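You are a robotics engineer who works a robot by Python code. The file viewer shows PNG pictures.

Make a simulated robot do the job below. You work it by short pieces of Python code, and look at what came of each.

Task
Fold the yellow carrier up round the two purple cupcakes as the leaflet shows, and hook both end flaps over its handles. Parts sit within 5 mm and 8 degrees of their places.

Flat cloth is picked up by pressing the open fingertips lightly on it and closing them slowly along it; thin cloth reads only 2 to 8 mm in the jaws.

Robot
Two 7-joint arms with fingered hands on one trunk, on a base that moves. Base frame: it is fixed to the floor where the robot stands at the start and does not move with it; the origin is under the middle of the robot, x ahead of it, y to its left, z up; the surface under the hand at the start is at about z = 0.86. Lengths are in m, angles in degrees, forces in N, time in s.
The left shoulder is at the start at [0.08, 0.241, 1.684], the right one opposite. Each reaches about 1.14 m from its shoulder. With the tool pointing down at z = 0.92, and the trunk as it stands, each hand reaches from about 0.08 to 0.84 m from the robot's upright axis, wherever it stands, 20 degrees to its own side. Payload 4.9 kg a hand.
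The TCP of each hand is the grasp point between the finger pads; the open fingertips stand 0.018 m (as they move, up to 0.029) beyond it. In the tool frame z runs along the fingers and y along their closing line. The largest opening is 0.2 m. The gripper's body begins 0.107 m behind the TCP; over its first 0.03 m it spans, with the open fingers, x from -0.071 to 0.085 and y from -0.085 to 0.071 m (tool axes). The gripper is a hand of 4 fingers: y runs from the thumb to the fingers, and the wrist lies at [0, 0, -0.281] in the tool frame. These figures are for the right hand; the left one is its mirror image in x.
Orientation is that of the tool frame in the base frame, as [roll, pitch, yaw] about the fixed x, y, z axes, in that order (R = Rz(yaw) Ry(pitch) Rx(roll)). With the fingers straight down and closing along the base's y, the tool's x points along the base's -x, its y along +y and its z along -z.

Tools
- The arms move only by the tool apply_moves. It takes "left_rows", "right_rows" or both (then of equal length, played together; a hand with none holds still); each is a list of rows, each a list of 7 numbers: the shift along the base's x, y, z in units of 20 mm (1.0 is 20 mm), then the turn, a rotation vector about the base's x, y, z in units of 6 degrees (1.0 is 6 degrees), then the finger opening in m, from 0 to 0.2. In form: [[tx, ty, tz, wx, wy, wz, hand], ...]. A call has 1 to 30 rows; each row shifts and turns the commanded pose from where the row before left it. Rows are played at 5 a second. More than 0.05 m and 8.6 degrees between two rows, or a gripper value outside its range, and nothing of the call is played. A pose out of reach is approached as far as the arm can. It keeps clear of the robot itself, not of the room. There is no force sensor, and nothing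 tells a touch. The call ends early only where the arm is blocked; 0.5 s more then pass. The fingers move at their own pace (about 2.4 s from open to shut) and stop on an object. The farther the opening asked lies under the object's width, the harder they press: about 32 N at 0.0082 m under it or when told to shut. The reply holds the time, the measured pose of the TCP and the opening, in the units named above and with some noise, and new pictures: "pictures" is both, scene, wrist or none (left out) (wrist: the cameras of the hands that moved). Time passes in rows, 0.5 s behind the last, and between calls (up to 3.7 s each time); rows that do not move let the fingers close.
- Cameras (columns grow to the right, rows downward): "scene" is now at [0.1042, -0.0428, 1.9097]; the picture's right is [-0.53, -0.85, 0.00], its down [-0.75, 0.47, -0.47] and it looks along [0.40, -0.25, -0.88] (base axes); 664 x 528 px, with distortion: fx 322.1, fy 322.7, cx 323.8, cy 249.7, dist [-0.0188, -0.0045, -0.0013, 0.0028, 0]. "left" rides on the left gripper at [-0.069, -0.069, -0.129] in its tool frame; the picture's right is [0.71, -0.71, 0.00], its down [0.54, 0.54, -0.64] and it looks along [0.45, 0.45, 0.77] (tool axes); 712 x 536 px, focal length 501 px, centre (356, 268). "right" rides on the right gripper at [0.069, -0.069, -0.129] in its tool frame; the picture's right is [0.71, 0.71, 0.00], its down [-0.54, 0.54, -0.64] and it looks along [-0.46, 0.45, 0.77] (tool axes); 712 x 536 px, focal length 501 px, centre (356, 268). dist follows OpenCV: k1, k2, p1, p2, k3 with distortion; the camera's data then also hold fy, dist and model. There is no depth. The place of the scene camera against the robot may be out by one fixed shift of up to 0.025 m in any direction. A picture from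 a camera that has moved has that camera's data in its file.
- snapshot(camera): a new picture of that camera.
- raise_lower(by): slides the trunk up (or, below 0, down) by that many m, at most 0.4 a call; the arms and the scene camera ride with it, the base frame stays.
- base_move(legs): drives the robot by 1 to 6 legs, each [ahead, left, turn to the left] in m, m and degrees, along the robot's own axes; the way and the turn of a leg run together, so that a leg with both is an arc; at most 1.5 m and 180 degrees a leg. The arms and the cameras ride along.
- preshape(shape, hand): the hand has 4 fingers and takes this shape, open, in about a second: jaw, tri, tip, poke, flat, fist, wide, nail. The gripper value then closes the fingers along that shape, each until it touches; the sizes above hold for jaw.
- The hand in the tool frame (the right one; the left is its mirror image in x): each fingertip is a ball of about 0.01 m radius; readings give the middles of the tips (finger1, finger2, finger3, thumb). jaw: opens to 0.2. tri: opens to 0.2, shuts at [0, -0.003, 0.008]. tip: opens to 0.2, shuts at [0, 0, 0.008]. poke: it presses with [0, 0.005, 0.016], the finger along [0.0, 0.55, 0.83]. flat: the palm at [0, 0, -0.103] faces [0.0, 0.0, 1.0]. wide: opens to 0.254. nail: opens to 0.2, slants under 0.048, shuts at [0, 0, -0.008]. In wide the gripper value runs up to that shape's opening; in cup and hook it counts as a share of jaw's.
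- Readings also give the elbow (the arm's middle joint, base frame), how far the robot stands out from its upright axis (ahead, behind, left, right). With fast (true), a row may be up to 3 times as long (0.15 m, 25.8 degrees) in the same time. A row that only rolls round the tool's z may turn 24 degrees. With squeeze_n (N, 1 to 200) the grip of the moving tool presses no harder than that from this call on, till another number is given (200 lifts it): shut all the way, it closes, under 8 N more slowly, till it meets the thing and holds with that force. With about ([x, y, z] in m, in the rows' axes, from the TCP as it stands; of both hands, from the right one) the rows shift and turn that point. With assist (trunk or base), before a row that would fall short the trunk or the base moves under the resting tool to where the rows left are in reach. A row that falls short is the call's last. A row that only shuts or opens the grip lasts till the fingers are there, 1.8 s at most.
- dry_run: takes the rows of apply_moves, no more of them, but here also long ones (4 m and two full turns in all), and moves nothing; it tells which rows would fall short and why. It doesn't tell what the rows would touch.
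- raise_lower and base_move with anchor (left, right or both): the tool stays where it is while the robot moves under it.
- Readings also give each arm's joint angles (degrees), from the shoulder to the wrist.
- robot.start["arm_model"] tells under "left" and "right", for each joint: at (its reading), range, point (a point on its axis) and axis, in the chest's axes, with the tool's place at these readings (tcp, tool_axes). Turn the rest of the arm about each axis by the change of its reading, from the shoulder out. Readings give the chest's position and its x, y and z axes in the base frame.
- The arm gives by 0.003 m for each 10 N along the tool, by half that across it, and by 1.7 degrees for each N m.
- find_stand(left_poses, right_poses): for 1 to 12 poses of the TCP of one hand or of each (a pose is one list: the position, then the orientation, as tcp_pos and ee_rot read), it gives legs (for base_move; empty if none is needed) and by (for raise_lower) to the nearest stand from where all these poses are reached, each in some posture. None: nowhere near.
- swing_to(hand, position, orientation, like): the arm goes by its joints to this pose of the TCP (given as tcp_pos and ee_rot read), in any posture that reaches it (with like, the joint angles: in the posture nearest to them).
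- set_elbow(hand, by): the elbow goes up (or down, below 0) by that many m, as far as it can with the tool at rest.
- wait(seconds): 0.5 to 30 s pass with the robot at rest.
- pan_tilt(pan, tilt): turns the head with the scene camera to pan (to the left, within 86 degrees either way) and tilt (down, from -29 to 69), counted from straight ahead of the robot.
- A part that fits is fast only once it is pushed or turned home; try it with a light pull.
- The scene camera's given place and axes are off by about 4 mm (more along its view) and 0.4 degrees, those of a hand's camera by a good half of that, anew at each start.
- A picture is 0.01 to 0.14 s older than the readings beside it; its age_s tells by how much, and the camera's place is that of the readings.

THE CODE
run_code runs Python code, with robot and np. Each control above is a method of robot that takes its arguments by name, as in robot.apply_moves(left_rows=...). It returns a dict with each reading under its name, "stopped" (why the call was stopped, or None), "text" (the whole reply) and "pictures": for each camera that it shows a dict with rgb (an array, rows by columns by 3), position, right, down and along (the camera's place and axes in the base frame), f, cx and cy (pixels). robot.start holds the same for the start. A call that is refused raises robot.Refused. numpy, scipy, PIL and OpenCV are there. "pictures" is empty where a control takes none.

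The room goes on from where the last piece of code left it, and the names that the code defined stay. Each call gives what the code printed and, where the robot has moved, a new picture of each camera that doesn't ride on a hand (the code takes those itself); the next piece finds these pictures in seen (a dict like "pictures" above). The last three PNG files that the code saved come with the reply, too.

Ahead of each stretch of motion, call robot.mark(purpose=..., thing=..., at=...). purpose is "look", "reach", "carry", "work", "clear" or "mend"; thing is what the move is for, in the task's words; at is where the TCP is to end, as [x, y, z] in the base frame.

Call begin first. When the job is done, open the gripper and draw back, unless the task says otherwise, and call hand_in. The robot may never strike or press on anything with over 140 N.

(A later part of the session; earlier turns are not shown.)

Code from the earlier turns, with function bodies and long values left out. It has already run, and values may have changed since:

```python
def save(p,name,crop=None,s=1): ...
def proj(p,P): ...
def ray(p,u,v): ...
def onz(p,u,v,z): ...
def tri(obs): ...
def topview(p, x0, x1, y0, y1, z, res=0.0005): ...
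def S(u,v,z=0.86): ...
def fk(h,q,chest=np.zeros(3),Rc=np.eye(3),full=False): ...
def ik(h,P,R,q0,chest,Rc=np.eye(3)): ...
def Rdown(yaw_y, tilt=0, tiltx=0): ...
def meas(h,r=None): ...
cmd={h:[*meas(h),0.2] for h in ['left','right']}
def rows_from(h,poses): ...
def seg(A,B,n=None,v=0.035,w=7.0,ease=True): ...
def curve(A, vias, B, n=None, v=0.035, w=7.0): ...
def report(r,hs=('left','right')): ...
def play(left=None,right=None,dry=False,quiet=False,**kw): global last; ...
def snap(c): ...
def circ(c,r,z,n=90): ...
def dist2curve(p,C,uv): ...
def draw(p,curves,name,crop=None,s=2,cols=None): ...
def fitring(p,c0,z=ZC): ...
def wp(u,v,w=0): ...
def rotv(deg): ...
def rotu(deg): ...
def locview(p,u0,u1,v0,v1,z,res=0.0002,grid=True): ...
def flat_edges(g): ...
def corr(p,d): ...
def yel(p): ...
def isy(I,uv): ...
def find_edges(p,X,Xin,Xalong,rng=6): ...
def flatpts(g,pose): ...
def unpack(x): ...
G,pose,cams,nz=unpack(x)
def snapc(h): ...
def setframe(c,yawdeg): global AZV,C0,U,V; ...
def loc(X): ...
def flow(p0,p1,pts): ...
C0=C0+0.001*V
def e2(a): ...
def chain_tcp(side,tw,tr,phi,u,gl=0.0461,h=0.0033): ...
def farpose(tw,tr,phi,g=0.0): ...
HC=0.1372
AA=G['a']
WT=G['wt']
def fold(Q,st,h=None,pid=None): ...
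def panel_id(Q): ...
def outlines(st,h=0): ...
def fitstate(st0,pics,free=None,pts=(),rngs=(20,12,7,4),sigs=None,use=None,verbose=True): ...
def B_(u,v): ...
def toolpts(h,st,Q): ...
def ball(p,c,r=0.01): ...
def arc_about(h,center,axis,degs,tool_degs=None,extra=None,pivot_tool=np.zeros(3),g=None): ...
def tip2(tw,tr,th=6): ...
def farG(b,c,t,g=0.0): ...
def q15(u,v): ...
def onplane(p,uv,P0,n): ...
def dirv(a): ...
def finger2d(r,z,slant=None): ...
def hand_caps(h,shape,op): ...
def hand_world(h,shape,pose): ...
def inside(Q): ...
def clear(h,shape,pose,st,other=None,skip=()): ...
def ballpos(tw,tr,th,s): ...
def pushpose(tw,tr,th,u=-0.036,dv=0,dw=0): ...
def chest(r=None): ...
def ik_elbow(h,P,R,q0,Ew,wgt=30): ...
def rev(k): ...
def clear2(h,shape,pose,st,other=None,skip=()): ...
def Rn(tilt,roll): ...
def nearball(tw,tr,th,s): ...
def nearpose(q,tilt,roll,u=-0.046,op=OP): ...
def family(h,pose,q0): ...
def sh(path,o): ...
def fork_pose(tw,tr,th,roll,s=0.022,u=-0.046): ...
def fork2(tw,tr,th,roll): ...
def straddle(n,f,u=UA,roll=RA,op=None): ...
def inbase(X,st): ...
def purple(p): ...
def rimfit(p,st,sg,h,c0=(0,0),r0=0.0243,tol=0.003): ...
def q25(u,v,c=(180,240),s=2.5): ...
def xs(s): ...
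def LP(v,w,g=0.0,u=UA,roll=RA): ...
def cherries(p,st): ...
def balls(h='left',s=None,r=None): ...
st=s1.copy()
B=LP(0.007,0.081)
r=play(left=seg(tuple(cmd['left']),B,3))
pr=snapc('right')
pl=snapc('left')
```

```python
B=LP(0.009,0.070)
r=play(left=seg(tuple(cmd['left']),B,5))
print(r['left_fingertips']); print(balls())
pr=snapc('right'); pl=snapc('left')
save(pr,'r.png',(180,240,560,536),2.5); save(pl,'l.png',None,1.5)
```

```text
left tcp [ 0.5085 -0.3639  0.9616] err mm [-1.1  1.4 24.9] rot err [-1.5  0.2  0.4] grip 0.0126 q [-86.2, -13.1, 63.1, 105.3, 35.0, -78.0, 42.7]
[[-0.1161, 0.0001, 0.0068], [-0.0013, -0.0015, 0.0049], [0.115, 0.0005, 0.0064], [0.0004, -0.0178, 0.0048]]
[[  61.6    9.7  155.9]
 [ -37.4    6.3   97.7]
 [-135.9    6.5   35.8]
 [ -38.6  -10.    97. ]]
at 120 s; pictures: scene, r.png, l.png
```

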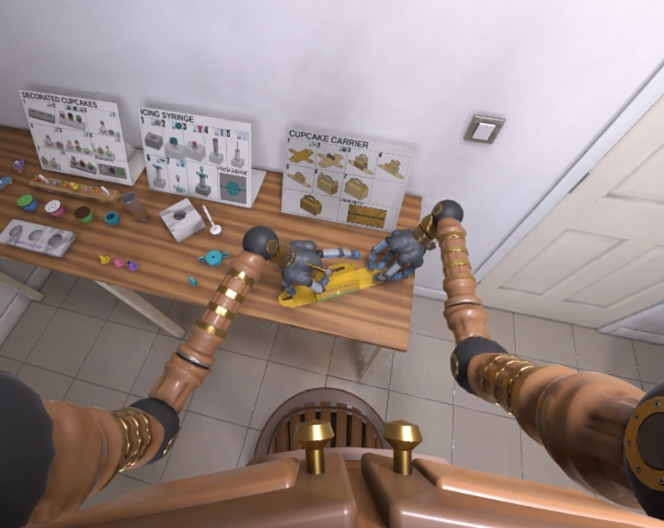

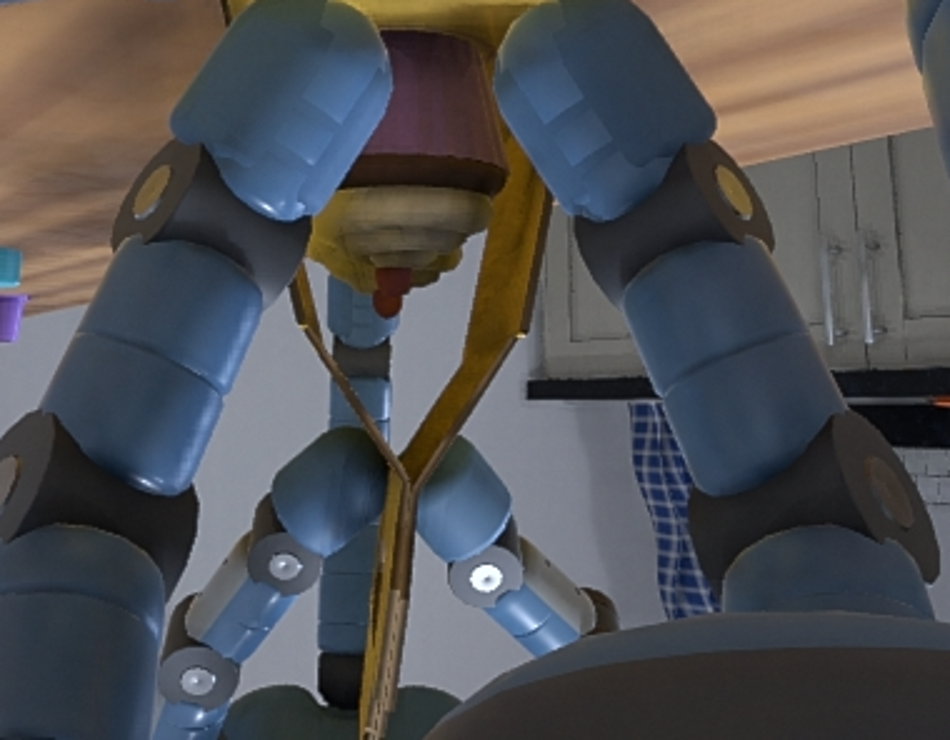

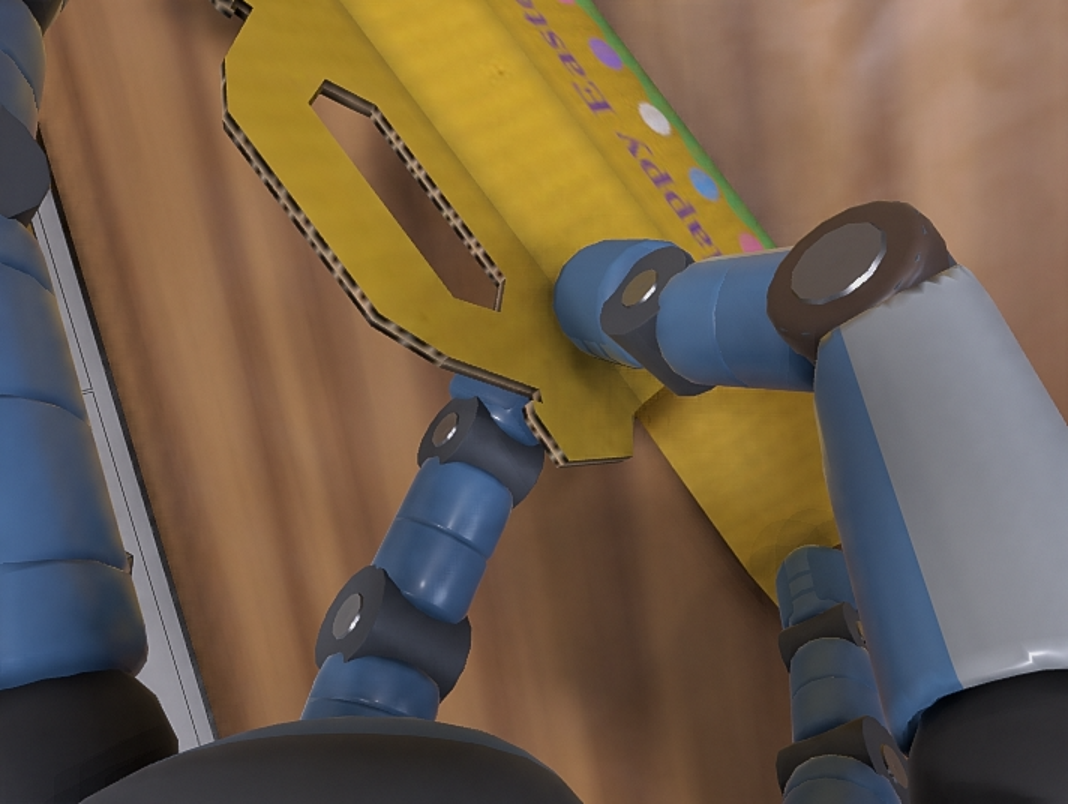

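```python
print(r['chest position'], r['robot x, y, heading'], r['right_tcp_pos'])
B1=LP(0.008,0.097); B2=LP(0.004,0.100,0.035); B3=LP(-0.005,0.104,0.085); B4=LP(-0.007,0.113,0.085)
robot.mark(purpose='mend',thing='grip on the handles of the yellow carrier',at=B4[0].tolist())
path=seg(tuple(cmd['left']),B1,4)+seg(B1,B2,2,ease=False)+seg(B2,B3,4,ease=False)+seg(B3,B4,3)
r=play(left=path,squeeze_n=3)
print(r['left_fingertips']); print(balls()); print(r['chest position'], r['robot x, y, heading'], r['right_tcp_pos'])
pr=snapc('right'); pl=snapc('left')
save(pr,'r.png',(180,240,560,536),2.5); save(pl,'l.png',None,1.5)
```

```text
[-0.0217, -0.3792, 1.6141] [-0.0195, -0.3806, 0.1] [0.5544, -0.5514, 0.8901]
left tcp [ 0.4939 -0.3693  0.9811] err mm [-0.4  0.7  1.4] rot err [-0.1 -0.   0.1] grip 0.0889 q [-85.6, -15.5, 59.3, 110.5, 33.8, -79.5, 47.6]
[[-0.1443, 0.0, -0.0108], [0.0007, 0.0532, 0.0079], [0.1451, 0.0001, -0.0125], [0.0001, -0.0553, 0.0076]]
[[  79.3   -6.9  202.4]
 [ -37.3   45.4  113.7]
 [-171.9   -8.9   58.7]
 [ -35.8  -63.1  113.9]]
[-0.0167, -0.38, 1.6132] [-0.0194, -0.3806, 0.1] [0.5568, -0.551, 0.8887]
at 123 s; pictures: scene, r.png, l.png
```

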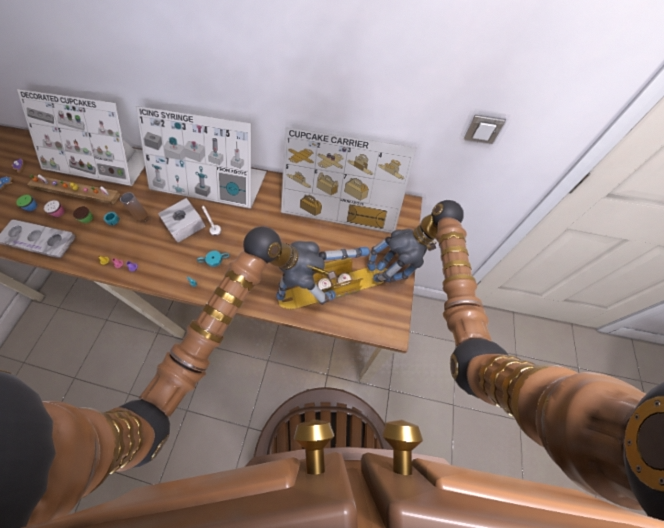

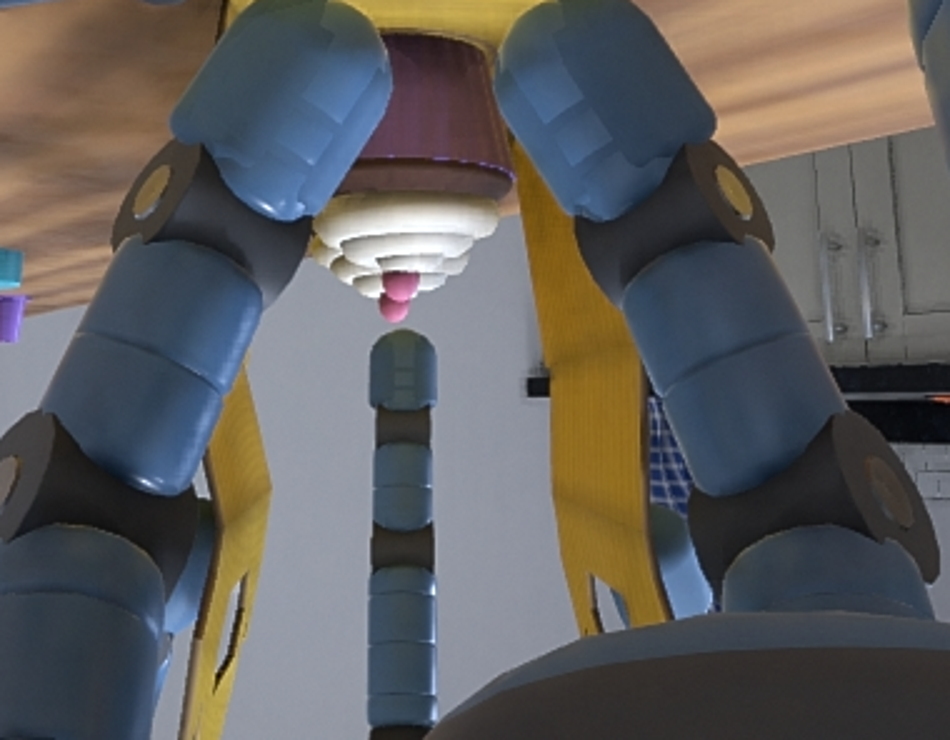

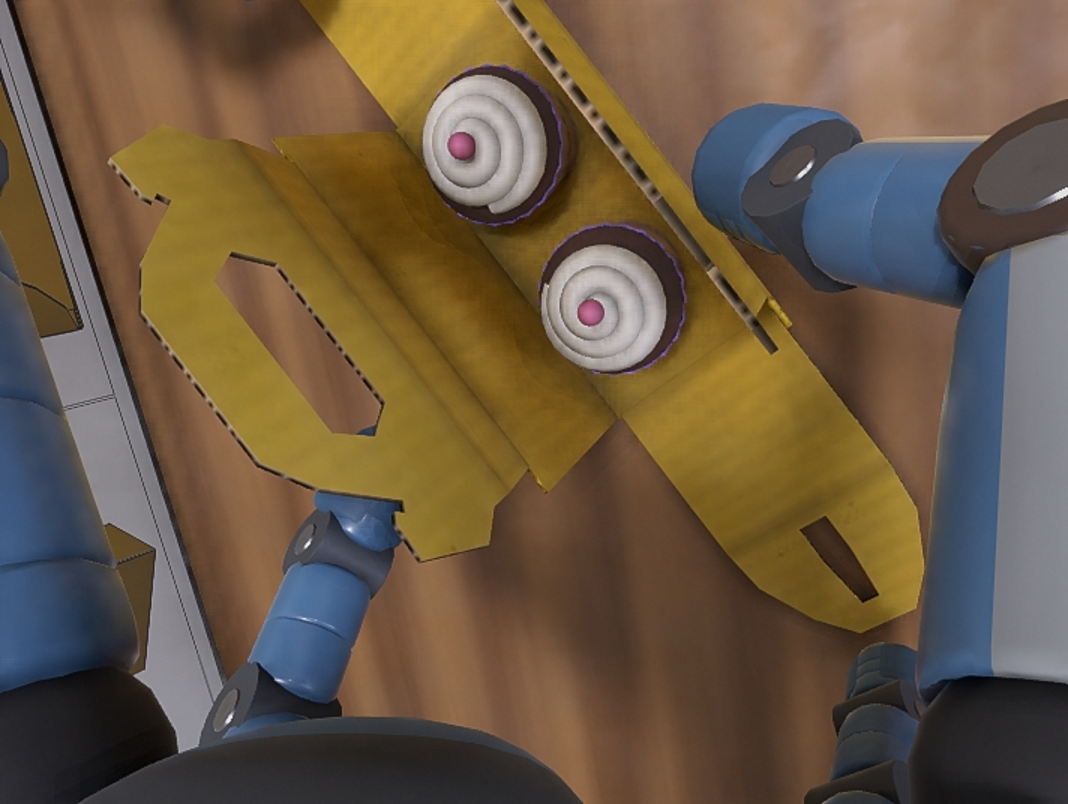

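```python
pr=snapc('right'); pl=snapc('left')
pts=[(pl,(-G['nu'],G['nv']),q15(402,502)),(pl,(-G['e2u'],G['e2v']),q15(421,560)),(pl,(-G['e1u'],G['e1v']),q15(490,544)),(pl,(G['o1u'],G['o1v']),q15(277,265)),(pl,(-G['o1u'],G['o1v']),q15(382,403)),(pl,(-G['ru'],HC),q15(527,469)),
     (pl,(-G['h2u'],G['h2v']),q15(258,464)),(pl,(G['h2u'],G['h2v']),q15(142,314)),(pl,(G['e2u'],G['e2v']),q15(109,161)),(pl,(-G['s1u'],G['s1v']),q15(801,529)),(pl,(-G['s1u'],-G['s1v']),q15(826,516)),(pl,(-G['e2u'],-G['e2v']),q15(773,350)),
     (pr,(-G['ru'],HC),q25(271,488)),(pr,(-G['ru'],-WT),q25(548,367)),(pr,(-G['ru'],-HC),q25(553,495))]
s0=st.copy(); s0[6:12]=[83,20,-25,78,15,-20]
s1=fitstate(s0,[pl,pr],free=['x','y','yaw','roll','pitch','Fw','Fr','Fh','Nw','Nr','Nh'],pts=pts,rngs=(1,2,3,3))
draw(pl,outlines(s1),'l.png',None,1.5); draw(pr,outlines(s1),'r.png',(180,240,560,536),2.5); xs(s1); print(loc(s1[:3])); print(cherries(pr,s1)); print(balls(s=s1))
print(rimfit(pl,s1,1,0.0285,(0,-0.001)),rimfit(pl,s1,-1,0.0285,(-0.003,-0.001)))
```

```text
{'x': 0.5082, 'y': -0.4051, 'z': 0.8604, 'yaw': -74.2, 'roll': -0.0, 'pitch': -0.4, 'Fw': 84.4, 'Fr': 22.9, 'Fh': -32.4, 'Nw': 83.7, 'Nr': 3.6, 'Nh': -5.3, 'Rw': 0.0, 'Rf': 0.0, 'Lw': 0.0, 'Lf': 0.0} [192, 9] 0.64
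[[0.5, -0.2], [-0.7, 1.9], [0.6, -0.2], [5.1, -4.5], [5.2, -2.6], [-7.8, 13.3], [-0.9, 3.2], [0.7, 2.6], [4.1, -3.2], [-1.6, -0.6], [-0.4, -0.9], [-5.0, -6.2], [2.2, 0.4], [-0.5, 0.7], [0.6, -0.4]]
far [[36.2, -0.7], [42.7, 65.6], [32.5, 98.4], [36.7, 113.8], [47.1, 152.4]]
near [[-36.2, -0.7], [-43.5, 65.5], [-45.1, 99.8], [-47.4, 115.6], [-52.9, 155.2]]
[-0.0007 -0.0046  0.    ]
[[[441.2, 286.7], [417.5, 286.4]], [[420.7, 308.4], [401.4, 308.2]]]
[[  82.4   -1.1  201.9]
 [ -35.6   49.2  113.8]
 [-169.7   -7.3   59.8]
 [ -32.4  -59.3  114.2]]
(array([ 0.1,  4.8, 24.7]), 118) (array([-2.4,  3. , 24.7]), 127)
at 123 s; pictures: l.png, r.png
```

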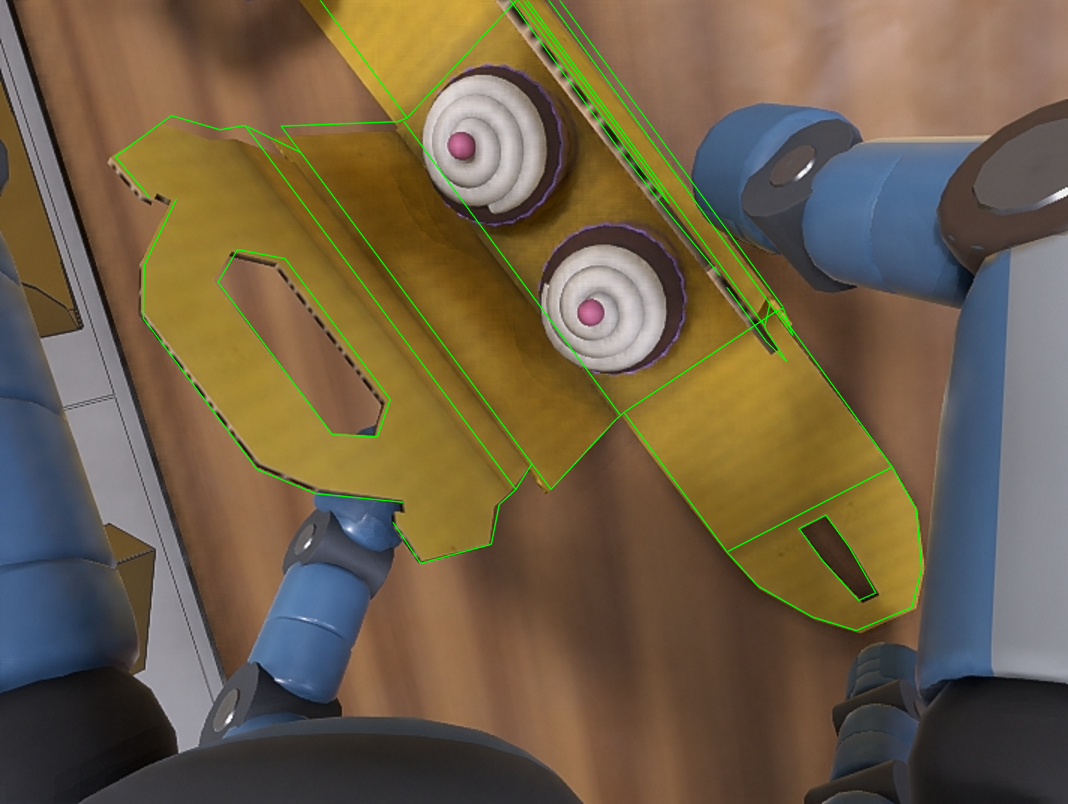

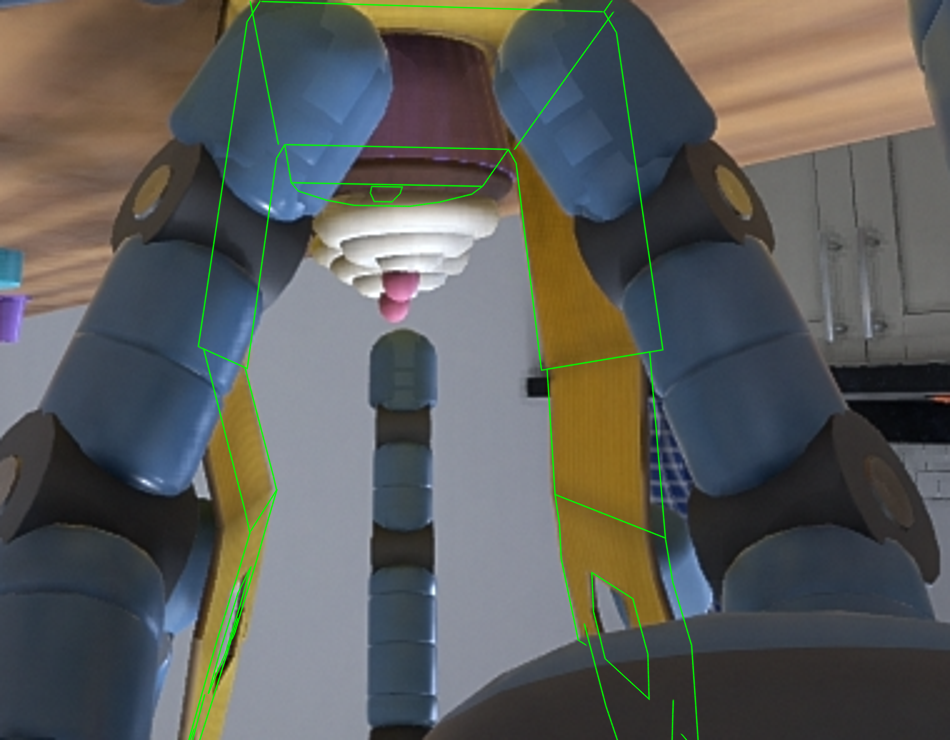

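```python
pts=[(pl,(-G['nu'],G['nv']),q15(402,502)),(pl,(-G['e2u'],G['e2v']),q15(421,560)),(pl,(-G['e1u'],G['e1v']),q15(490,544)),(pl,(G['o1u'],G['o1v']),q15(277,265)),(pl,(-G['o1u'],G['o1v']),q15(382,403)),(pl,(-G['ru'],WT),q15(527,469)),(pl,(AA,WT),q15(275,139)),(pl,(-AA,WT),q15(545,490)),(pl,(AA,G['bv']),q15(399,131)),(pl,(-AA,G['bv']),q15(618,421)),
     (pl,(-G['h2u'],G['h2v']),q15(258,464)),(pl,(G['h2u'],G['h2v']),q15(142,314)),(pl,(G['e2u'],G['e2v']),q15(109,161)),(pl,(-G['s1u'],G['s1v']),q15(801,529)),(pl,(-G['s1u'],-G['s1v']),q15(826,516)),(pl,(-G['e1u'],-G['e1v']),q15(773,350)),(pl,(-AA,-WT),q15(790,327)),
     (pr,(-G['ru'],HC),q25(271,488)),(pr,(-G['ru'],-WT),q25(548,367)),(pr,(-G['ru'],-HC),q25(553,495))]
s0=st.copy(); s0[6:12]=[83,20,-25,80,15,-20]
s1=fitstate(s0,[pl,pr],free=['x','y','z','yaw','roll','pitch','Fw','Fr','Fh','Nw','Nr','Nh'],pts=pts,rngs=(1,2,3,3))
draw(pl,outlines(s1),'l.png',None,1.5); draw(pr,outlines(s1),'r.png',(180,240,560,536),2.5); xs(s1); print(loc(s1[:3])); print(cherries(pr,s1)); print(balls(s=s1))
print(rimfit(pl,s1,1,0.0285,(0,0.001)),rimfit(pl,s1,-1,0.0285,(-0.003,0.001)))
```

```text
{'x': 0.5113, 'y': -0.4044, 'z': 0.8605, 'yaw': -72.7, 'roll': 0.0, 'pitch': 0.1, 'Fw': 84.0, 'Fr': 22.8, 'Fh': -25.6, 'Nw': 81.8, 'Nr': 8.5, 'Nh': -10.4, 'Rw': 0.0, 'Rf': 0.0, 'Lw': 0.0, 'Lf': 0.0} [313, 67] 0.25
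[[-1.0, -0.3], [-0.6, 1.2], [-1.8, 1.0], [-0.2, -0.5], [0.9, -0.4], [-0.4, -0.6], [-1.6, -0.3], [0.6, 2.3], [-1.2, 0.1], [-0.1, -2.0], [-0.9, -0.1], [-1.2, -0.7], [0.1, -1.4], [-1.1, 0.0], [-0.1, -0.8], [2.6, 1.4], [0.2, -0.2], [-1.4, 1.6], [0.7, 1.1], [-0.5, 0.4]]
far [[36.2, -0.7], [43.2, 65.6], [33.3, 98.4], [35.8, 114.2], [41.9, 153.7]]
near [[-36.2, -0.7], [-45.7, 65.3], [-45.6, 99.5], [-48.4, 115.3], [-55.4, 154.7]]
[-0.0005 -0.0014  0.0001]
[[[423.6, 285.6], [399.8, 285.4]], [[412.3, 309.8], [392.9, 309.6]]]
[[  80.3   -6.2  202.5]
 [ -35.6   47.   113.3]
 [-170.6   -6.1   58.2]
 [ -35.2  -61.5  113.9]]
(array([-0.3,  0.8, 24.7]), 118) (array([-2.8,  0.6, 24.7]), 127)
at 123 s; pictures: l.png, r.png
```

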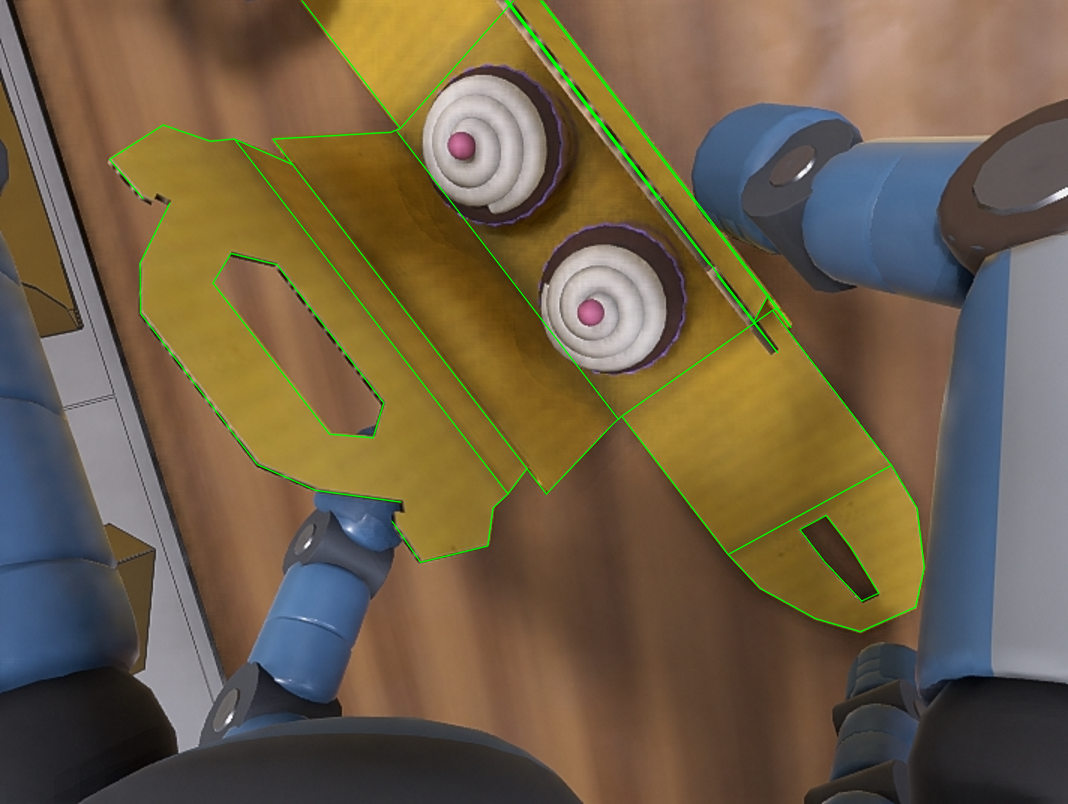

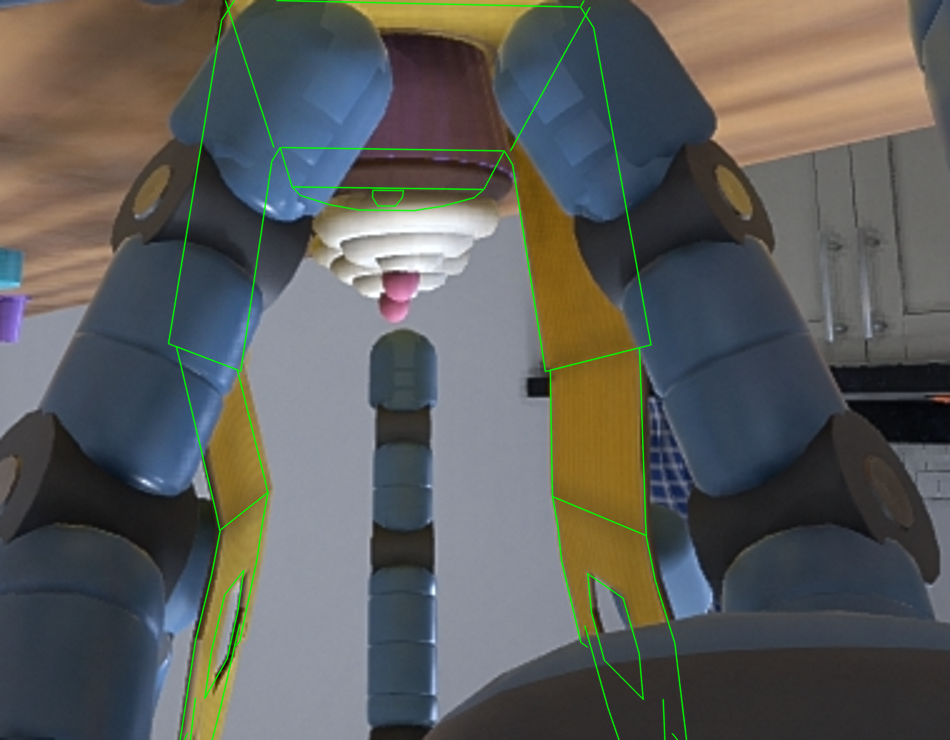

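```python
st=s1.copy(); setframe(np.array([st[0],st[1],0.8604]),st[3]); print(C0, np.round(loc(cmd['left'][0]),4))
B1=LP(-0.004,0.117); B2=LP(0.001,0.113)
robot.mark(purpose='work',thing='handles of the yellow carrier',at=B2[0].tolist())
path=seg((cmd['left'][0],cmd['left'][1],0.0),B1,2)+seg(B1,B2,8)
r=play(left=path,squeeze_n=3)
print(r['left_fingertips']); print(balls())
pr=snapc('right'); pl=snapc('left')
save(pr,'r.png',(180,240,560,536),2.5); save(pl,'l.png',None,1.5)
```

```text
[ 0.5113 -0.4044  0.8604] [-0.0378 -0.006   0.1193]
left tcp [ 0.4982 -0.3659  0.9805] err mm [-2.2  1.8  0.8] rot err [-0.1  0.   0.1] grip 0.0166 q [-86.9, -15.0, 61.4, 109.7, 34.0, -79.8, 46.8]
[[-0.1465, -0.0002, -0.0149], [0.0004, 0.0179, 0.0079], [0.1451, 0.0001, -0.0125], [0.0011, -0.0181, 0.0082]]
[[  78.1   -1.3  206.5]
 [ -37.3   16.8  112.8]
 [-172.6   -1.    57.6]
 [ -37.7  -19.2  112.2]]
at 126 s; pictures: scene, r.png, l.png
```

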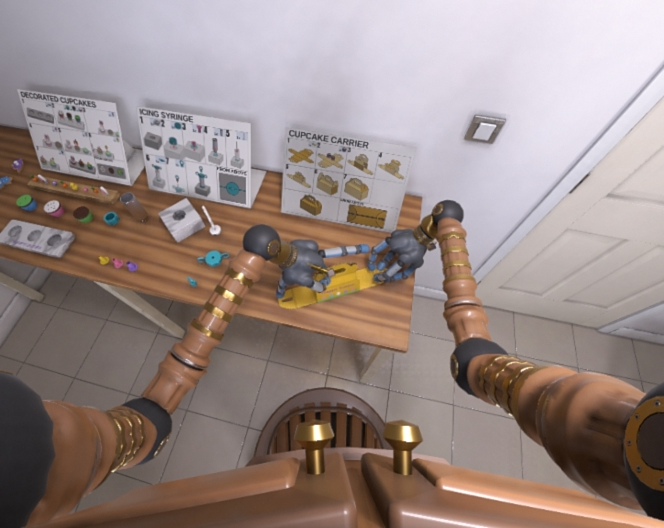

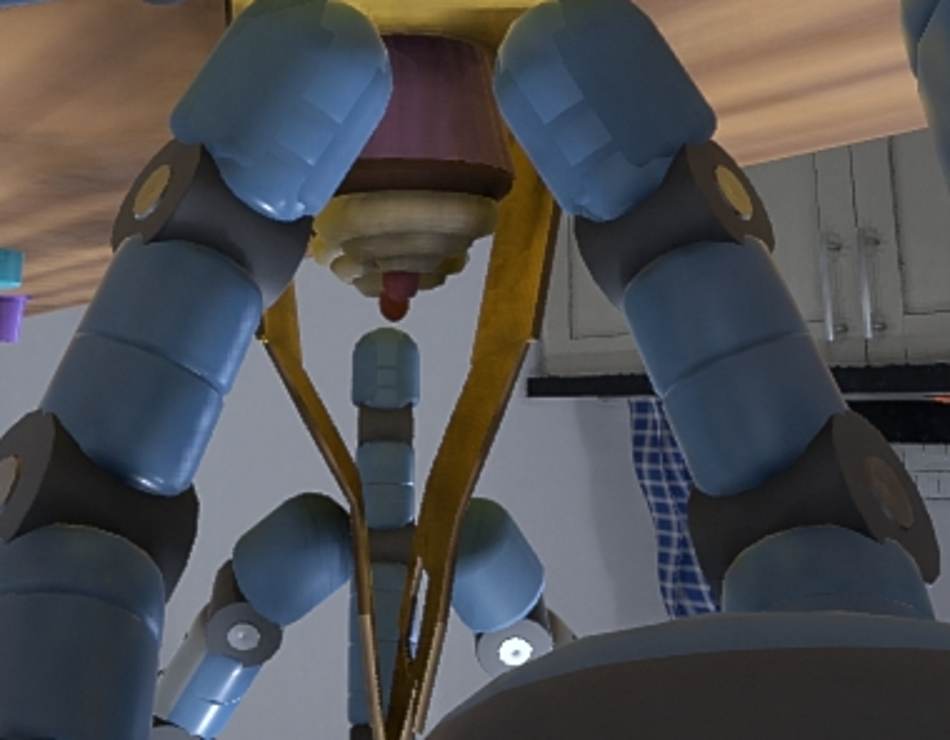

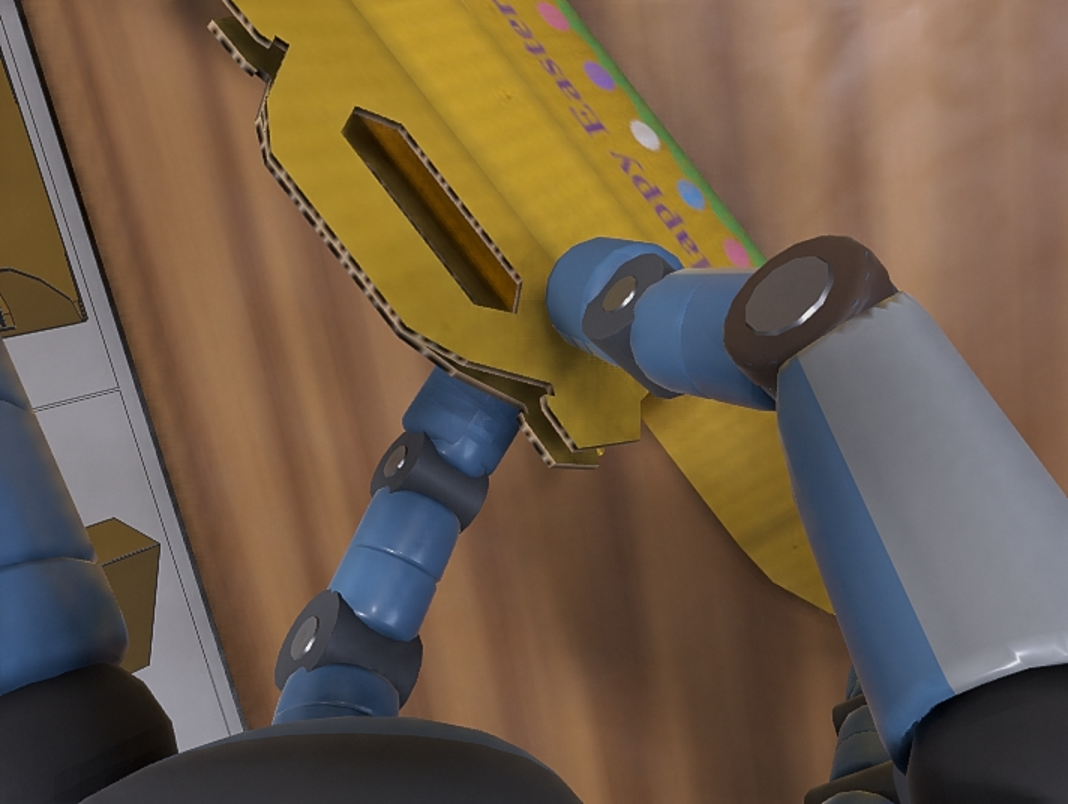

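```python
pr=snapc('right'); pl=snapc('left')
save(pr,'r.png',(180,240,560,536),2.5); save(pl,'l.png',None,1.5)
```

```text
at 126 s; pictures: r.png, l.png
```

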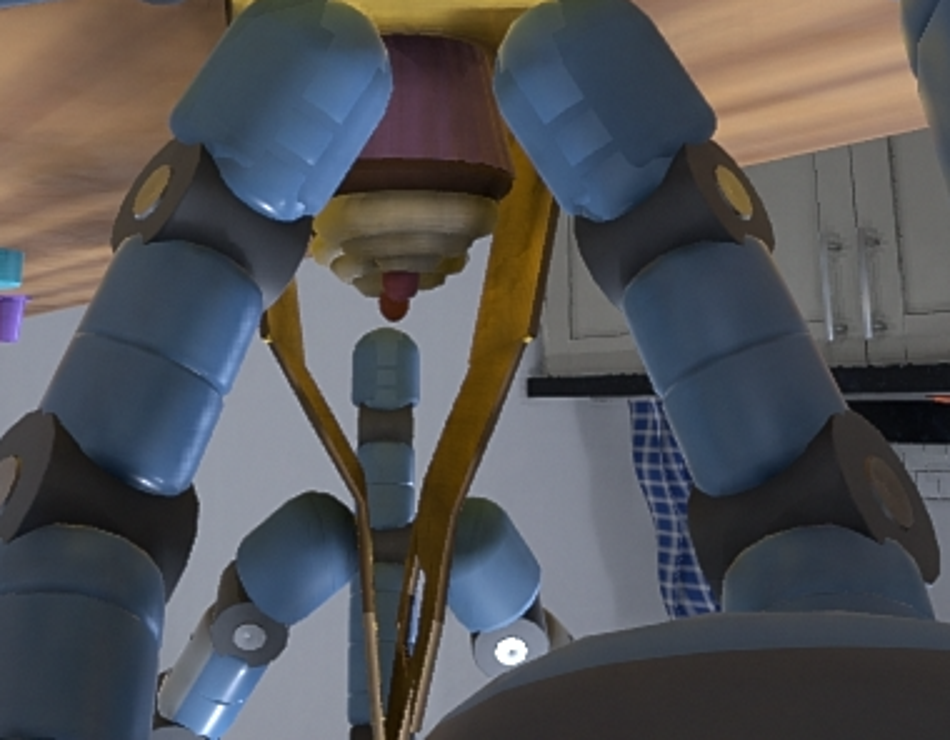

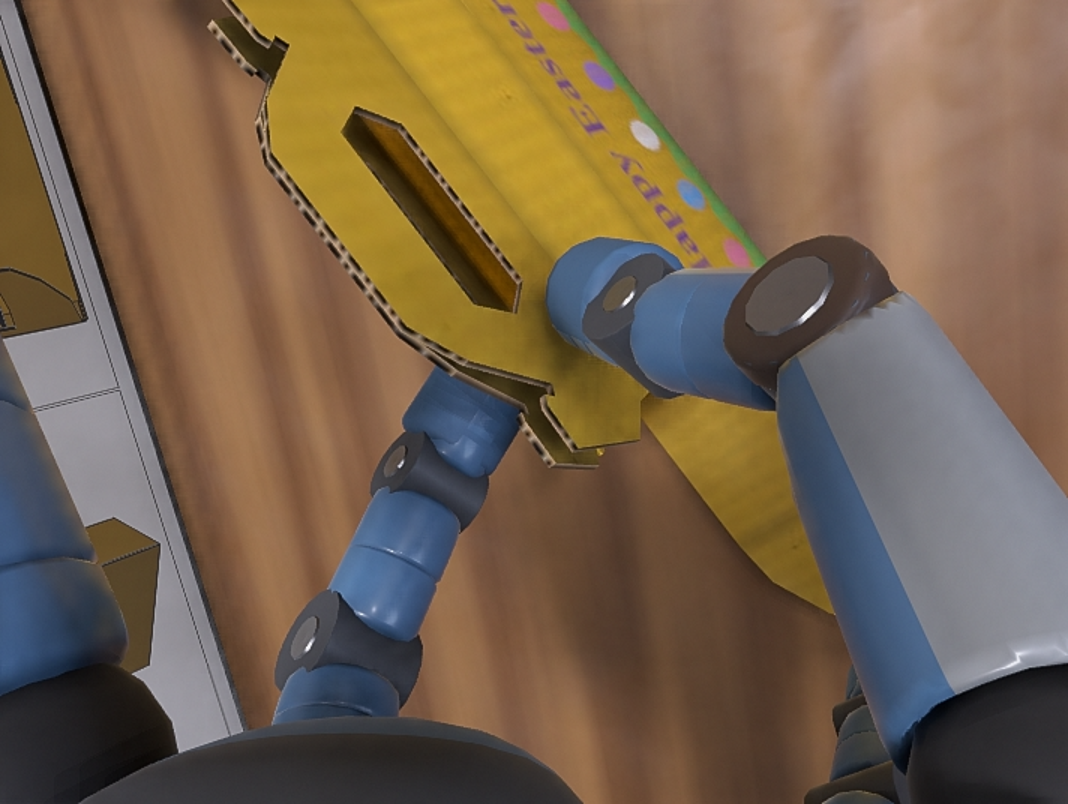

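```python
B=LP(0.003,0.107)
r=play(left=seg(tuple(cmd['left']),B,5),squeeze_n=200)
print(r['left_fingertips']); print(balls()); print(r['chest position'])
pr=snapc('right'); pl=snapc('left')
save(pr,'r.png',(180,240,560,536),2.5); save(pl,'l.png',None,1.5)
```

```text
left tcp [ 0.5017 -0.3662  0.9751] err mm [-0.6  0.9  1.4] rot err [-0.1  0.1  0.1] grip 0.0144 q [-86.9, -14.7, 61.5, 108.7, 33.9, -79.3, 46.0]
[[-0.1164, -0.0004, 0.0054], [0.0004, 0.0077, 0.0027], [0.1166, 0.0, 0.0059], [0.0004, -0.0084, 0.0042]]
[[  63.7    1.8  168.4]
 [ -38.6    9.9  111.9]
 [-137.4    2.1   50.7]
 [ -37.8   -6.3  110.6]]
[-0.017, -0.3801, 1.613]
at 127 s; pictures: scene, r.png, l.png
```

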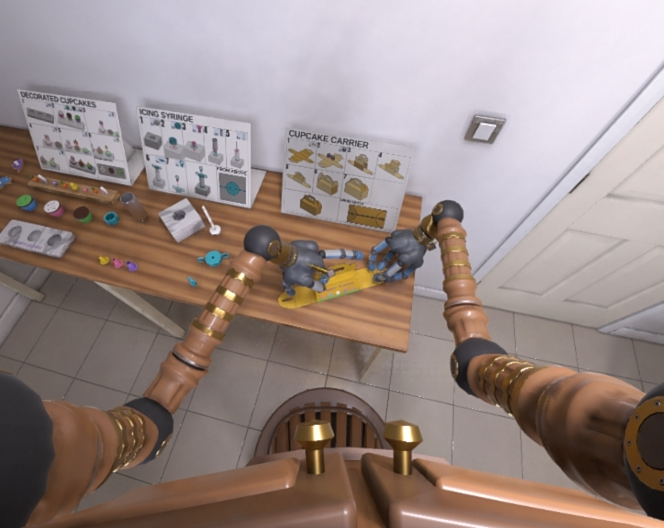

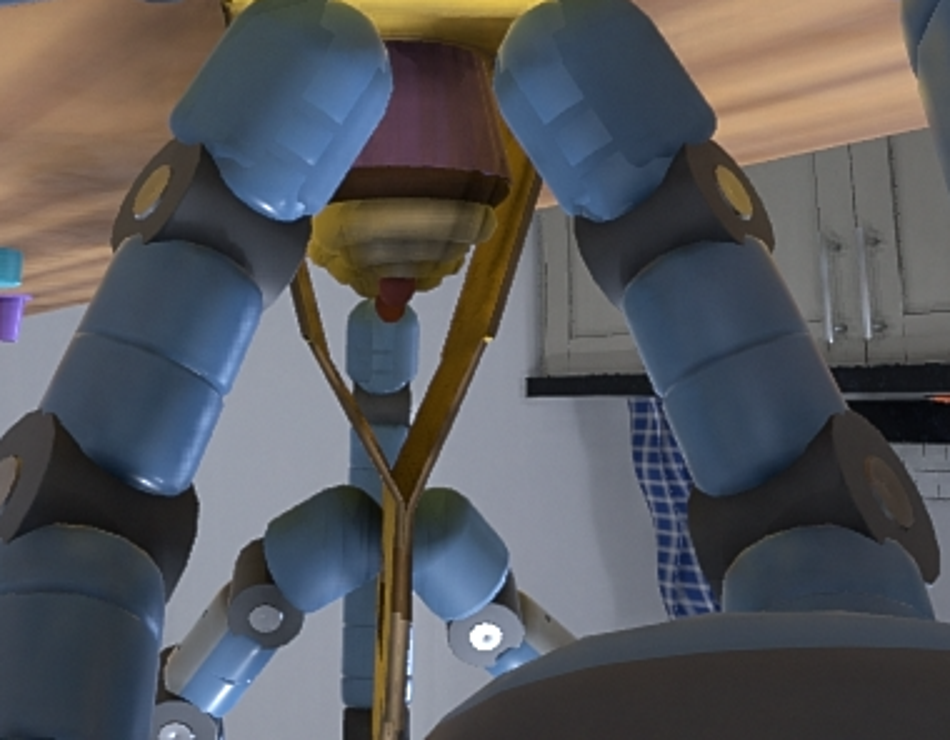

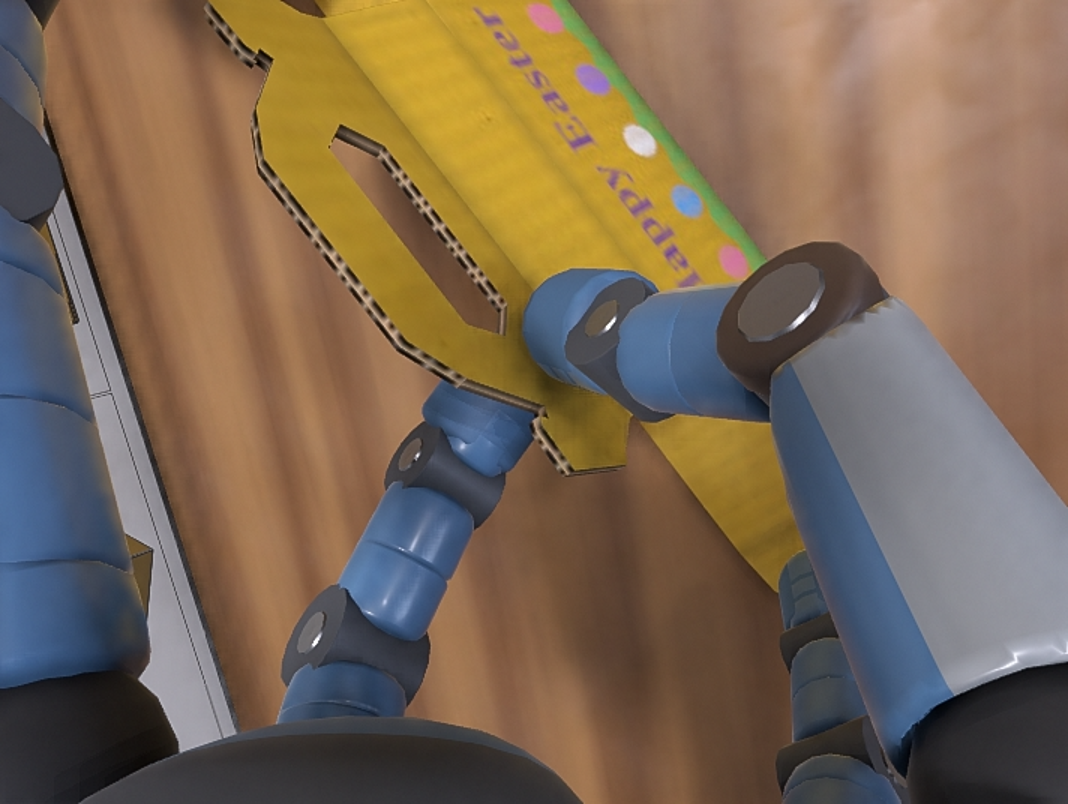

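```python
B=LP(0.001,0.092)
r=play(left=seg(tuple(cmd['left']),B,5))
print(r['left_fingertips']); print(balls()); print(r['chest position'])
pr=snapc('right'); pl=snapc('left')
save(pr,'r.png',(180,240,560,536),2.5); save(pl,'l.png',None,1.5)
```

```text
left tcp [ 0.5003 -0.3688  0.9643] err mm [-0.1 -1.1  5.6] rot err [-0.5 -0.2  0.3] grip 0.015 q [-86.3, -14.8, 60.6, 107.5, 34.1, -77.5, 45.6]
[[-0.116, -0.0002, 0.0056], [-0.0011, 0.0066, 0.0028], [0.1166, 0.0, 0.0059], [0.0, -0.0092, 0.0028]]
[[  65.2    0.1  158. ]
 [ -35.1    6.7  101.8]
 [-134.8   -0.1   39.2]
 [ -36.    -9.1  101.2]]
[-0.0177, -0.3798, 1.6144]
at 129 s; pictures: scene, r.png, l.png
```

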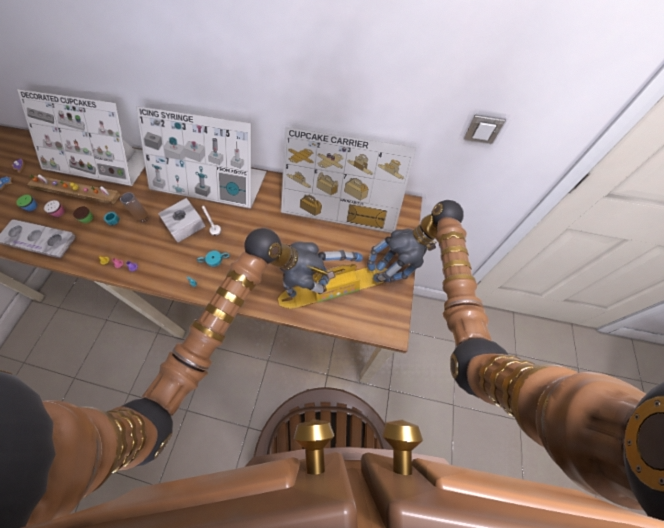

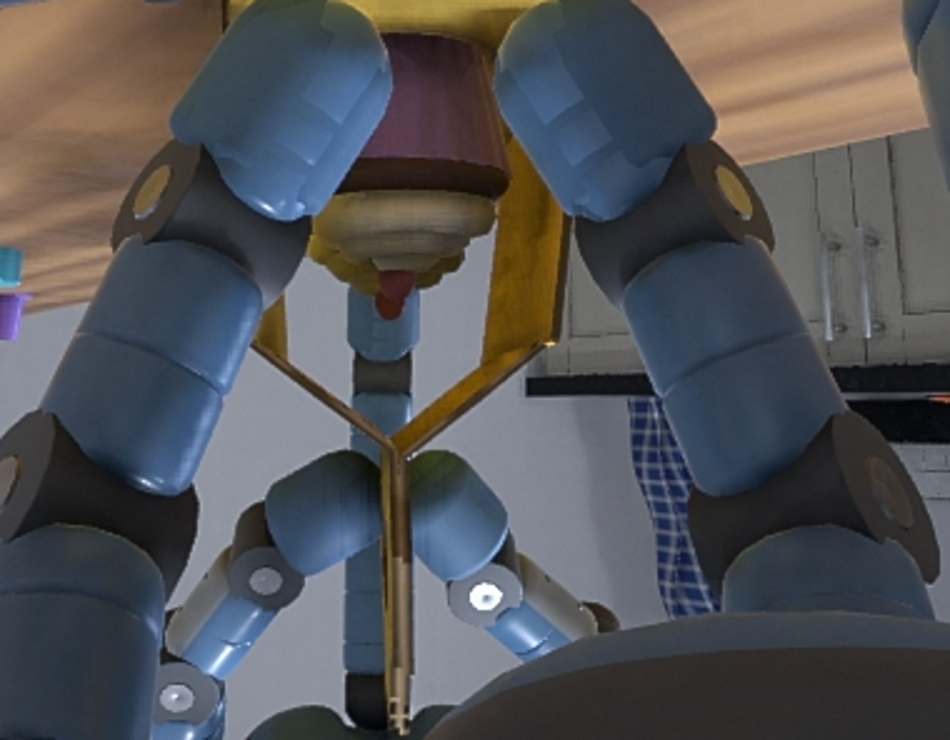

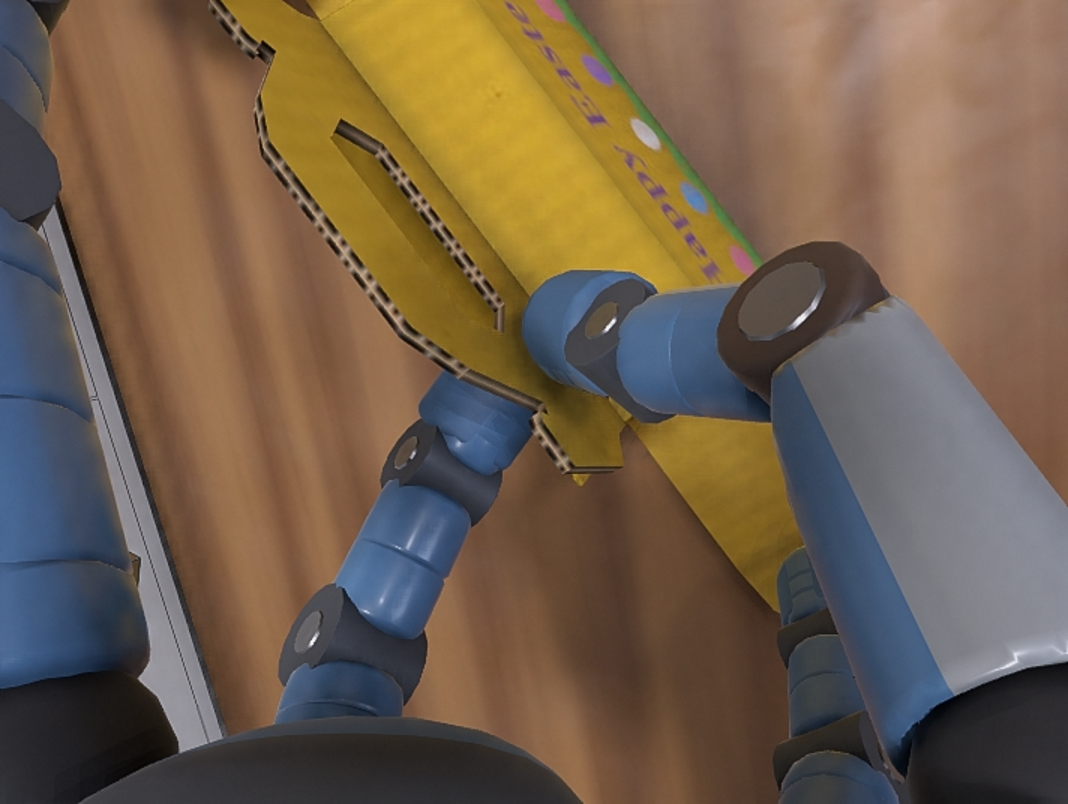

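```python
B=LP(0.002,0.072)
r=play(left=seg(tuple(cmd['left']),B,6))
print(r['left_fingertips']); print(balls()); print(r['chest position'])
pr=snapc('right'); pl=snapc('left')
s0=st.copy(); s0[6:12]=[90,90,-90,90,90,-90]
s1=fitstate(s0,[pl,pr],free=['x','y','z','yaw','Fw','Fr','Fh','Nw','Nr','Nh'],rngs=(7,5,3,3))
draw(pl,outlines(s1),'l.png',None,1.5); draw(pr,outlines(s1),'r.png',(180,240,560,536),2.5); xs(s1); print(loc(s1[:3]))
```

```text
left tcp [ 0.5018 -0.3677  0.9426] err mm [ 0.4 -0.3  3.9] rot err [-0.4 -0.1  0.2] grip 0.0146 q [-85.8, -14.8, 59.7, 104.6, 34.1, -75.0, 44.2]
[[-0.116, -0.0002, 0.0056], [-0.0011, 0.0066, 0.0028], [0.1166, 0.0, 0.0059], [0.0, -0.0094, 0.0038]]
[[  64.7    1.6  136.1]
 [ -35.7    8.4   80.1]
 [-135.5    1.8   17.6]
 [ -36.1   -7.6   78.7]]
[-0.016, -0.3811, 1.6144]
{'x': 0.5121, 'y': -0.4027, 'z': 0.8588, 'yaw': -73.2, 'roll': 0.0, 'pitch': 0.1, 'Fw': 93.1, 'Fr': 91.5, 'Fh': -101.3, 'Nw': 92.2, 'Nr': 89.7, 'Nh': -95.3, 'Rw': 0.0, 'Rf': 0.0, 'Lw': 0.0, 'Lf': 0.0} [125, 66] 0.25
far [[36.2, -0.7], [32.6, 65.8], [-1.6, 63.1], [0.3, 79.0], [5.0, 118.7]]
near [[-36.2, -0.7], [-33.6, 65.9], [0.6, 64.7], [-0.3, 80.7], [-2.6, 120.6]]
[-0.0014  0.0012 -0.0016]
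at 130 s; pictures: scene, l.png, r.png
```

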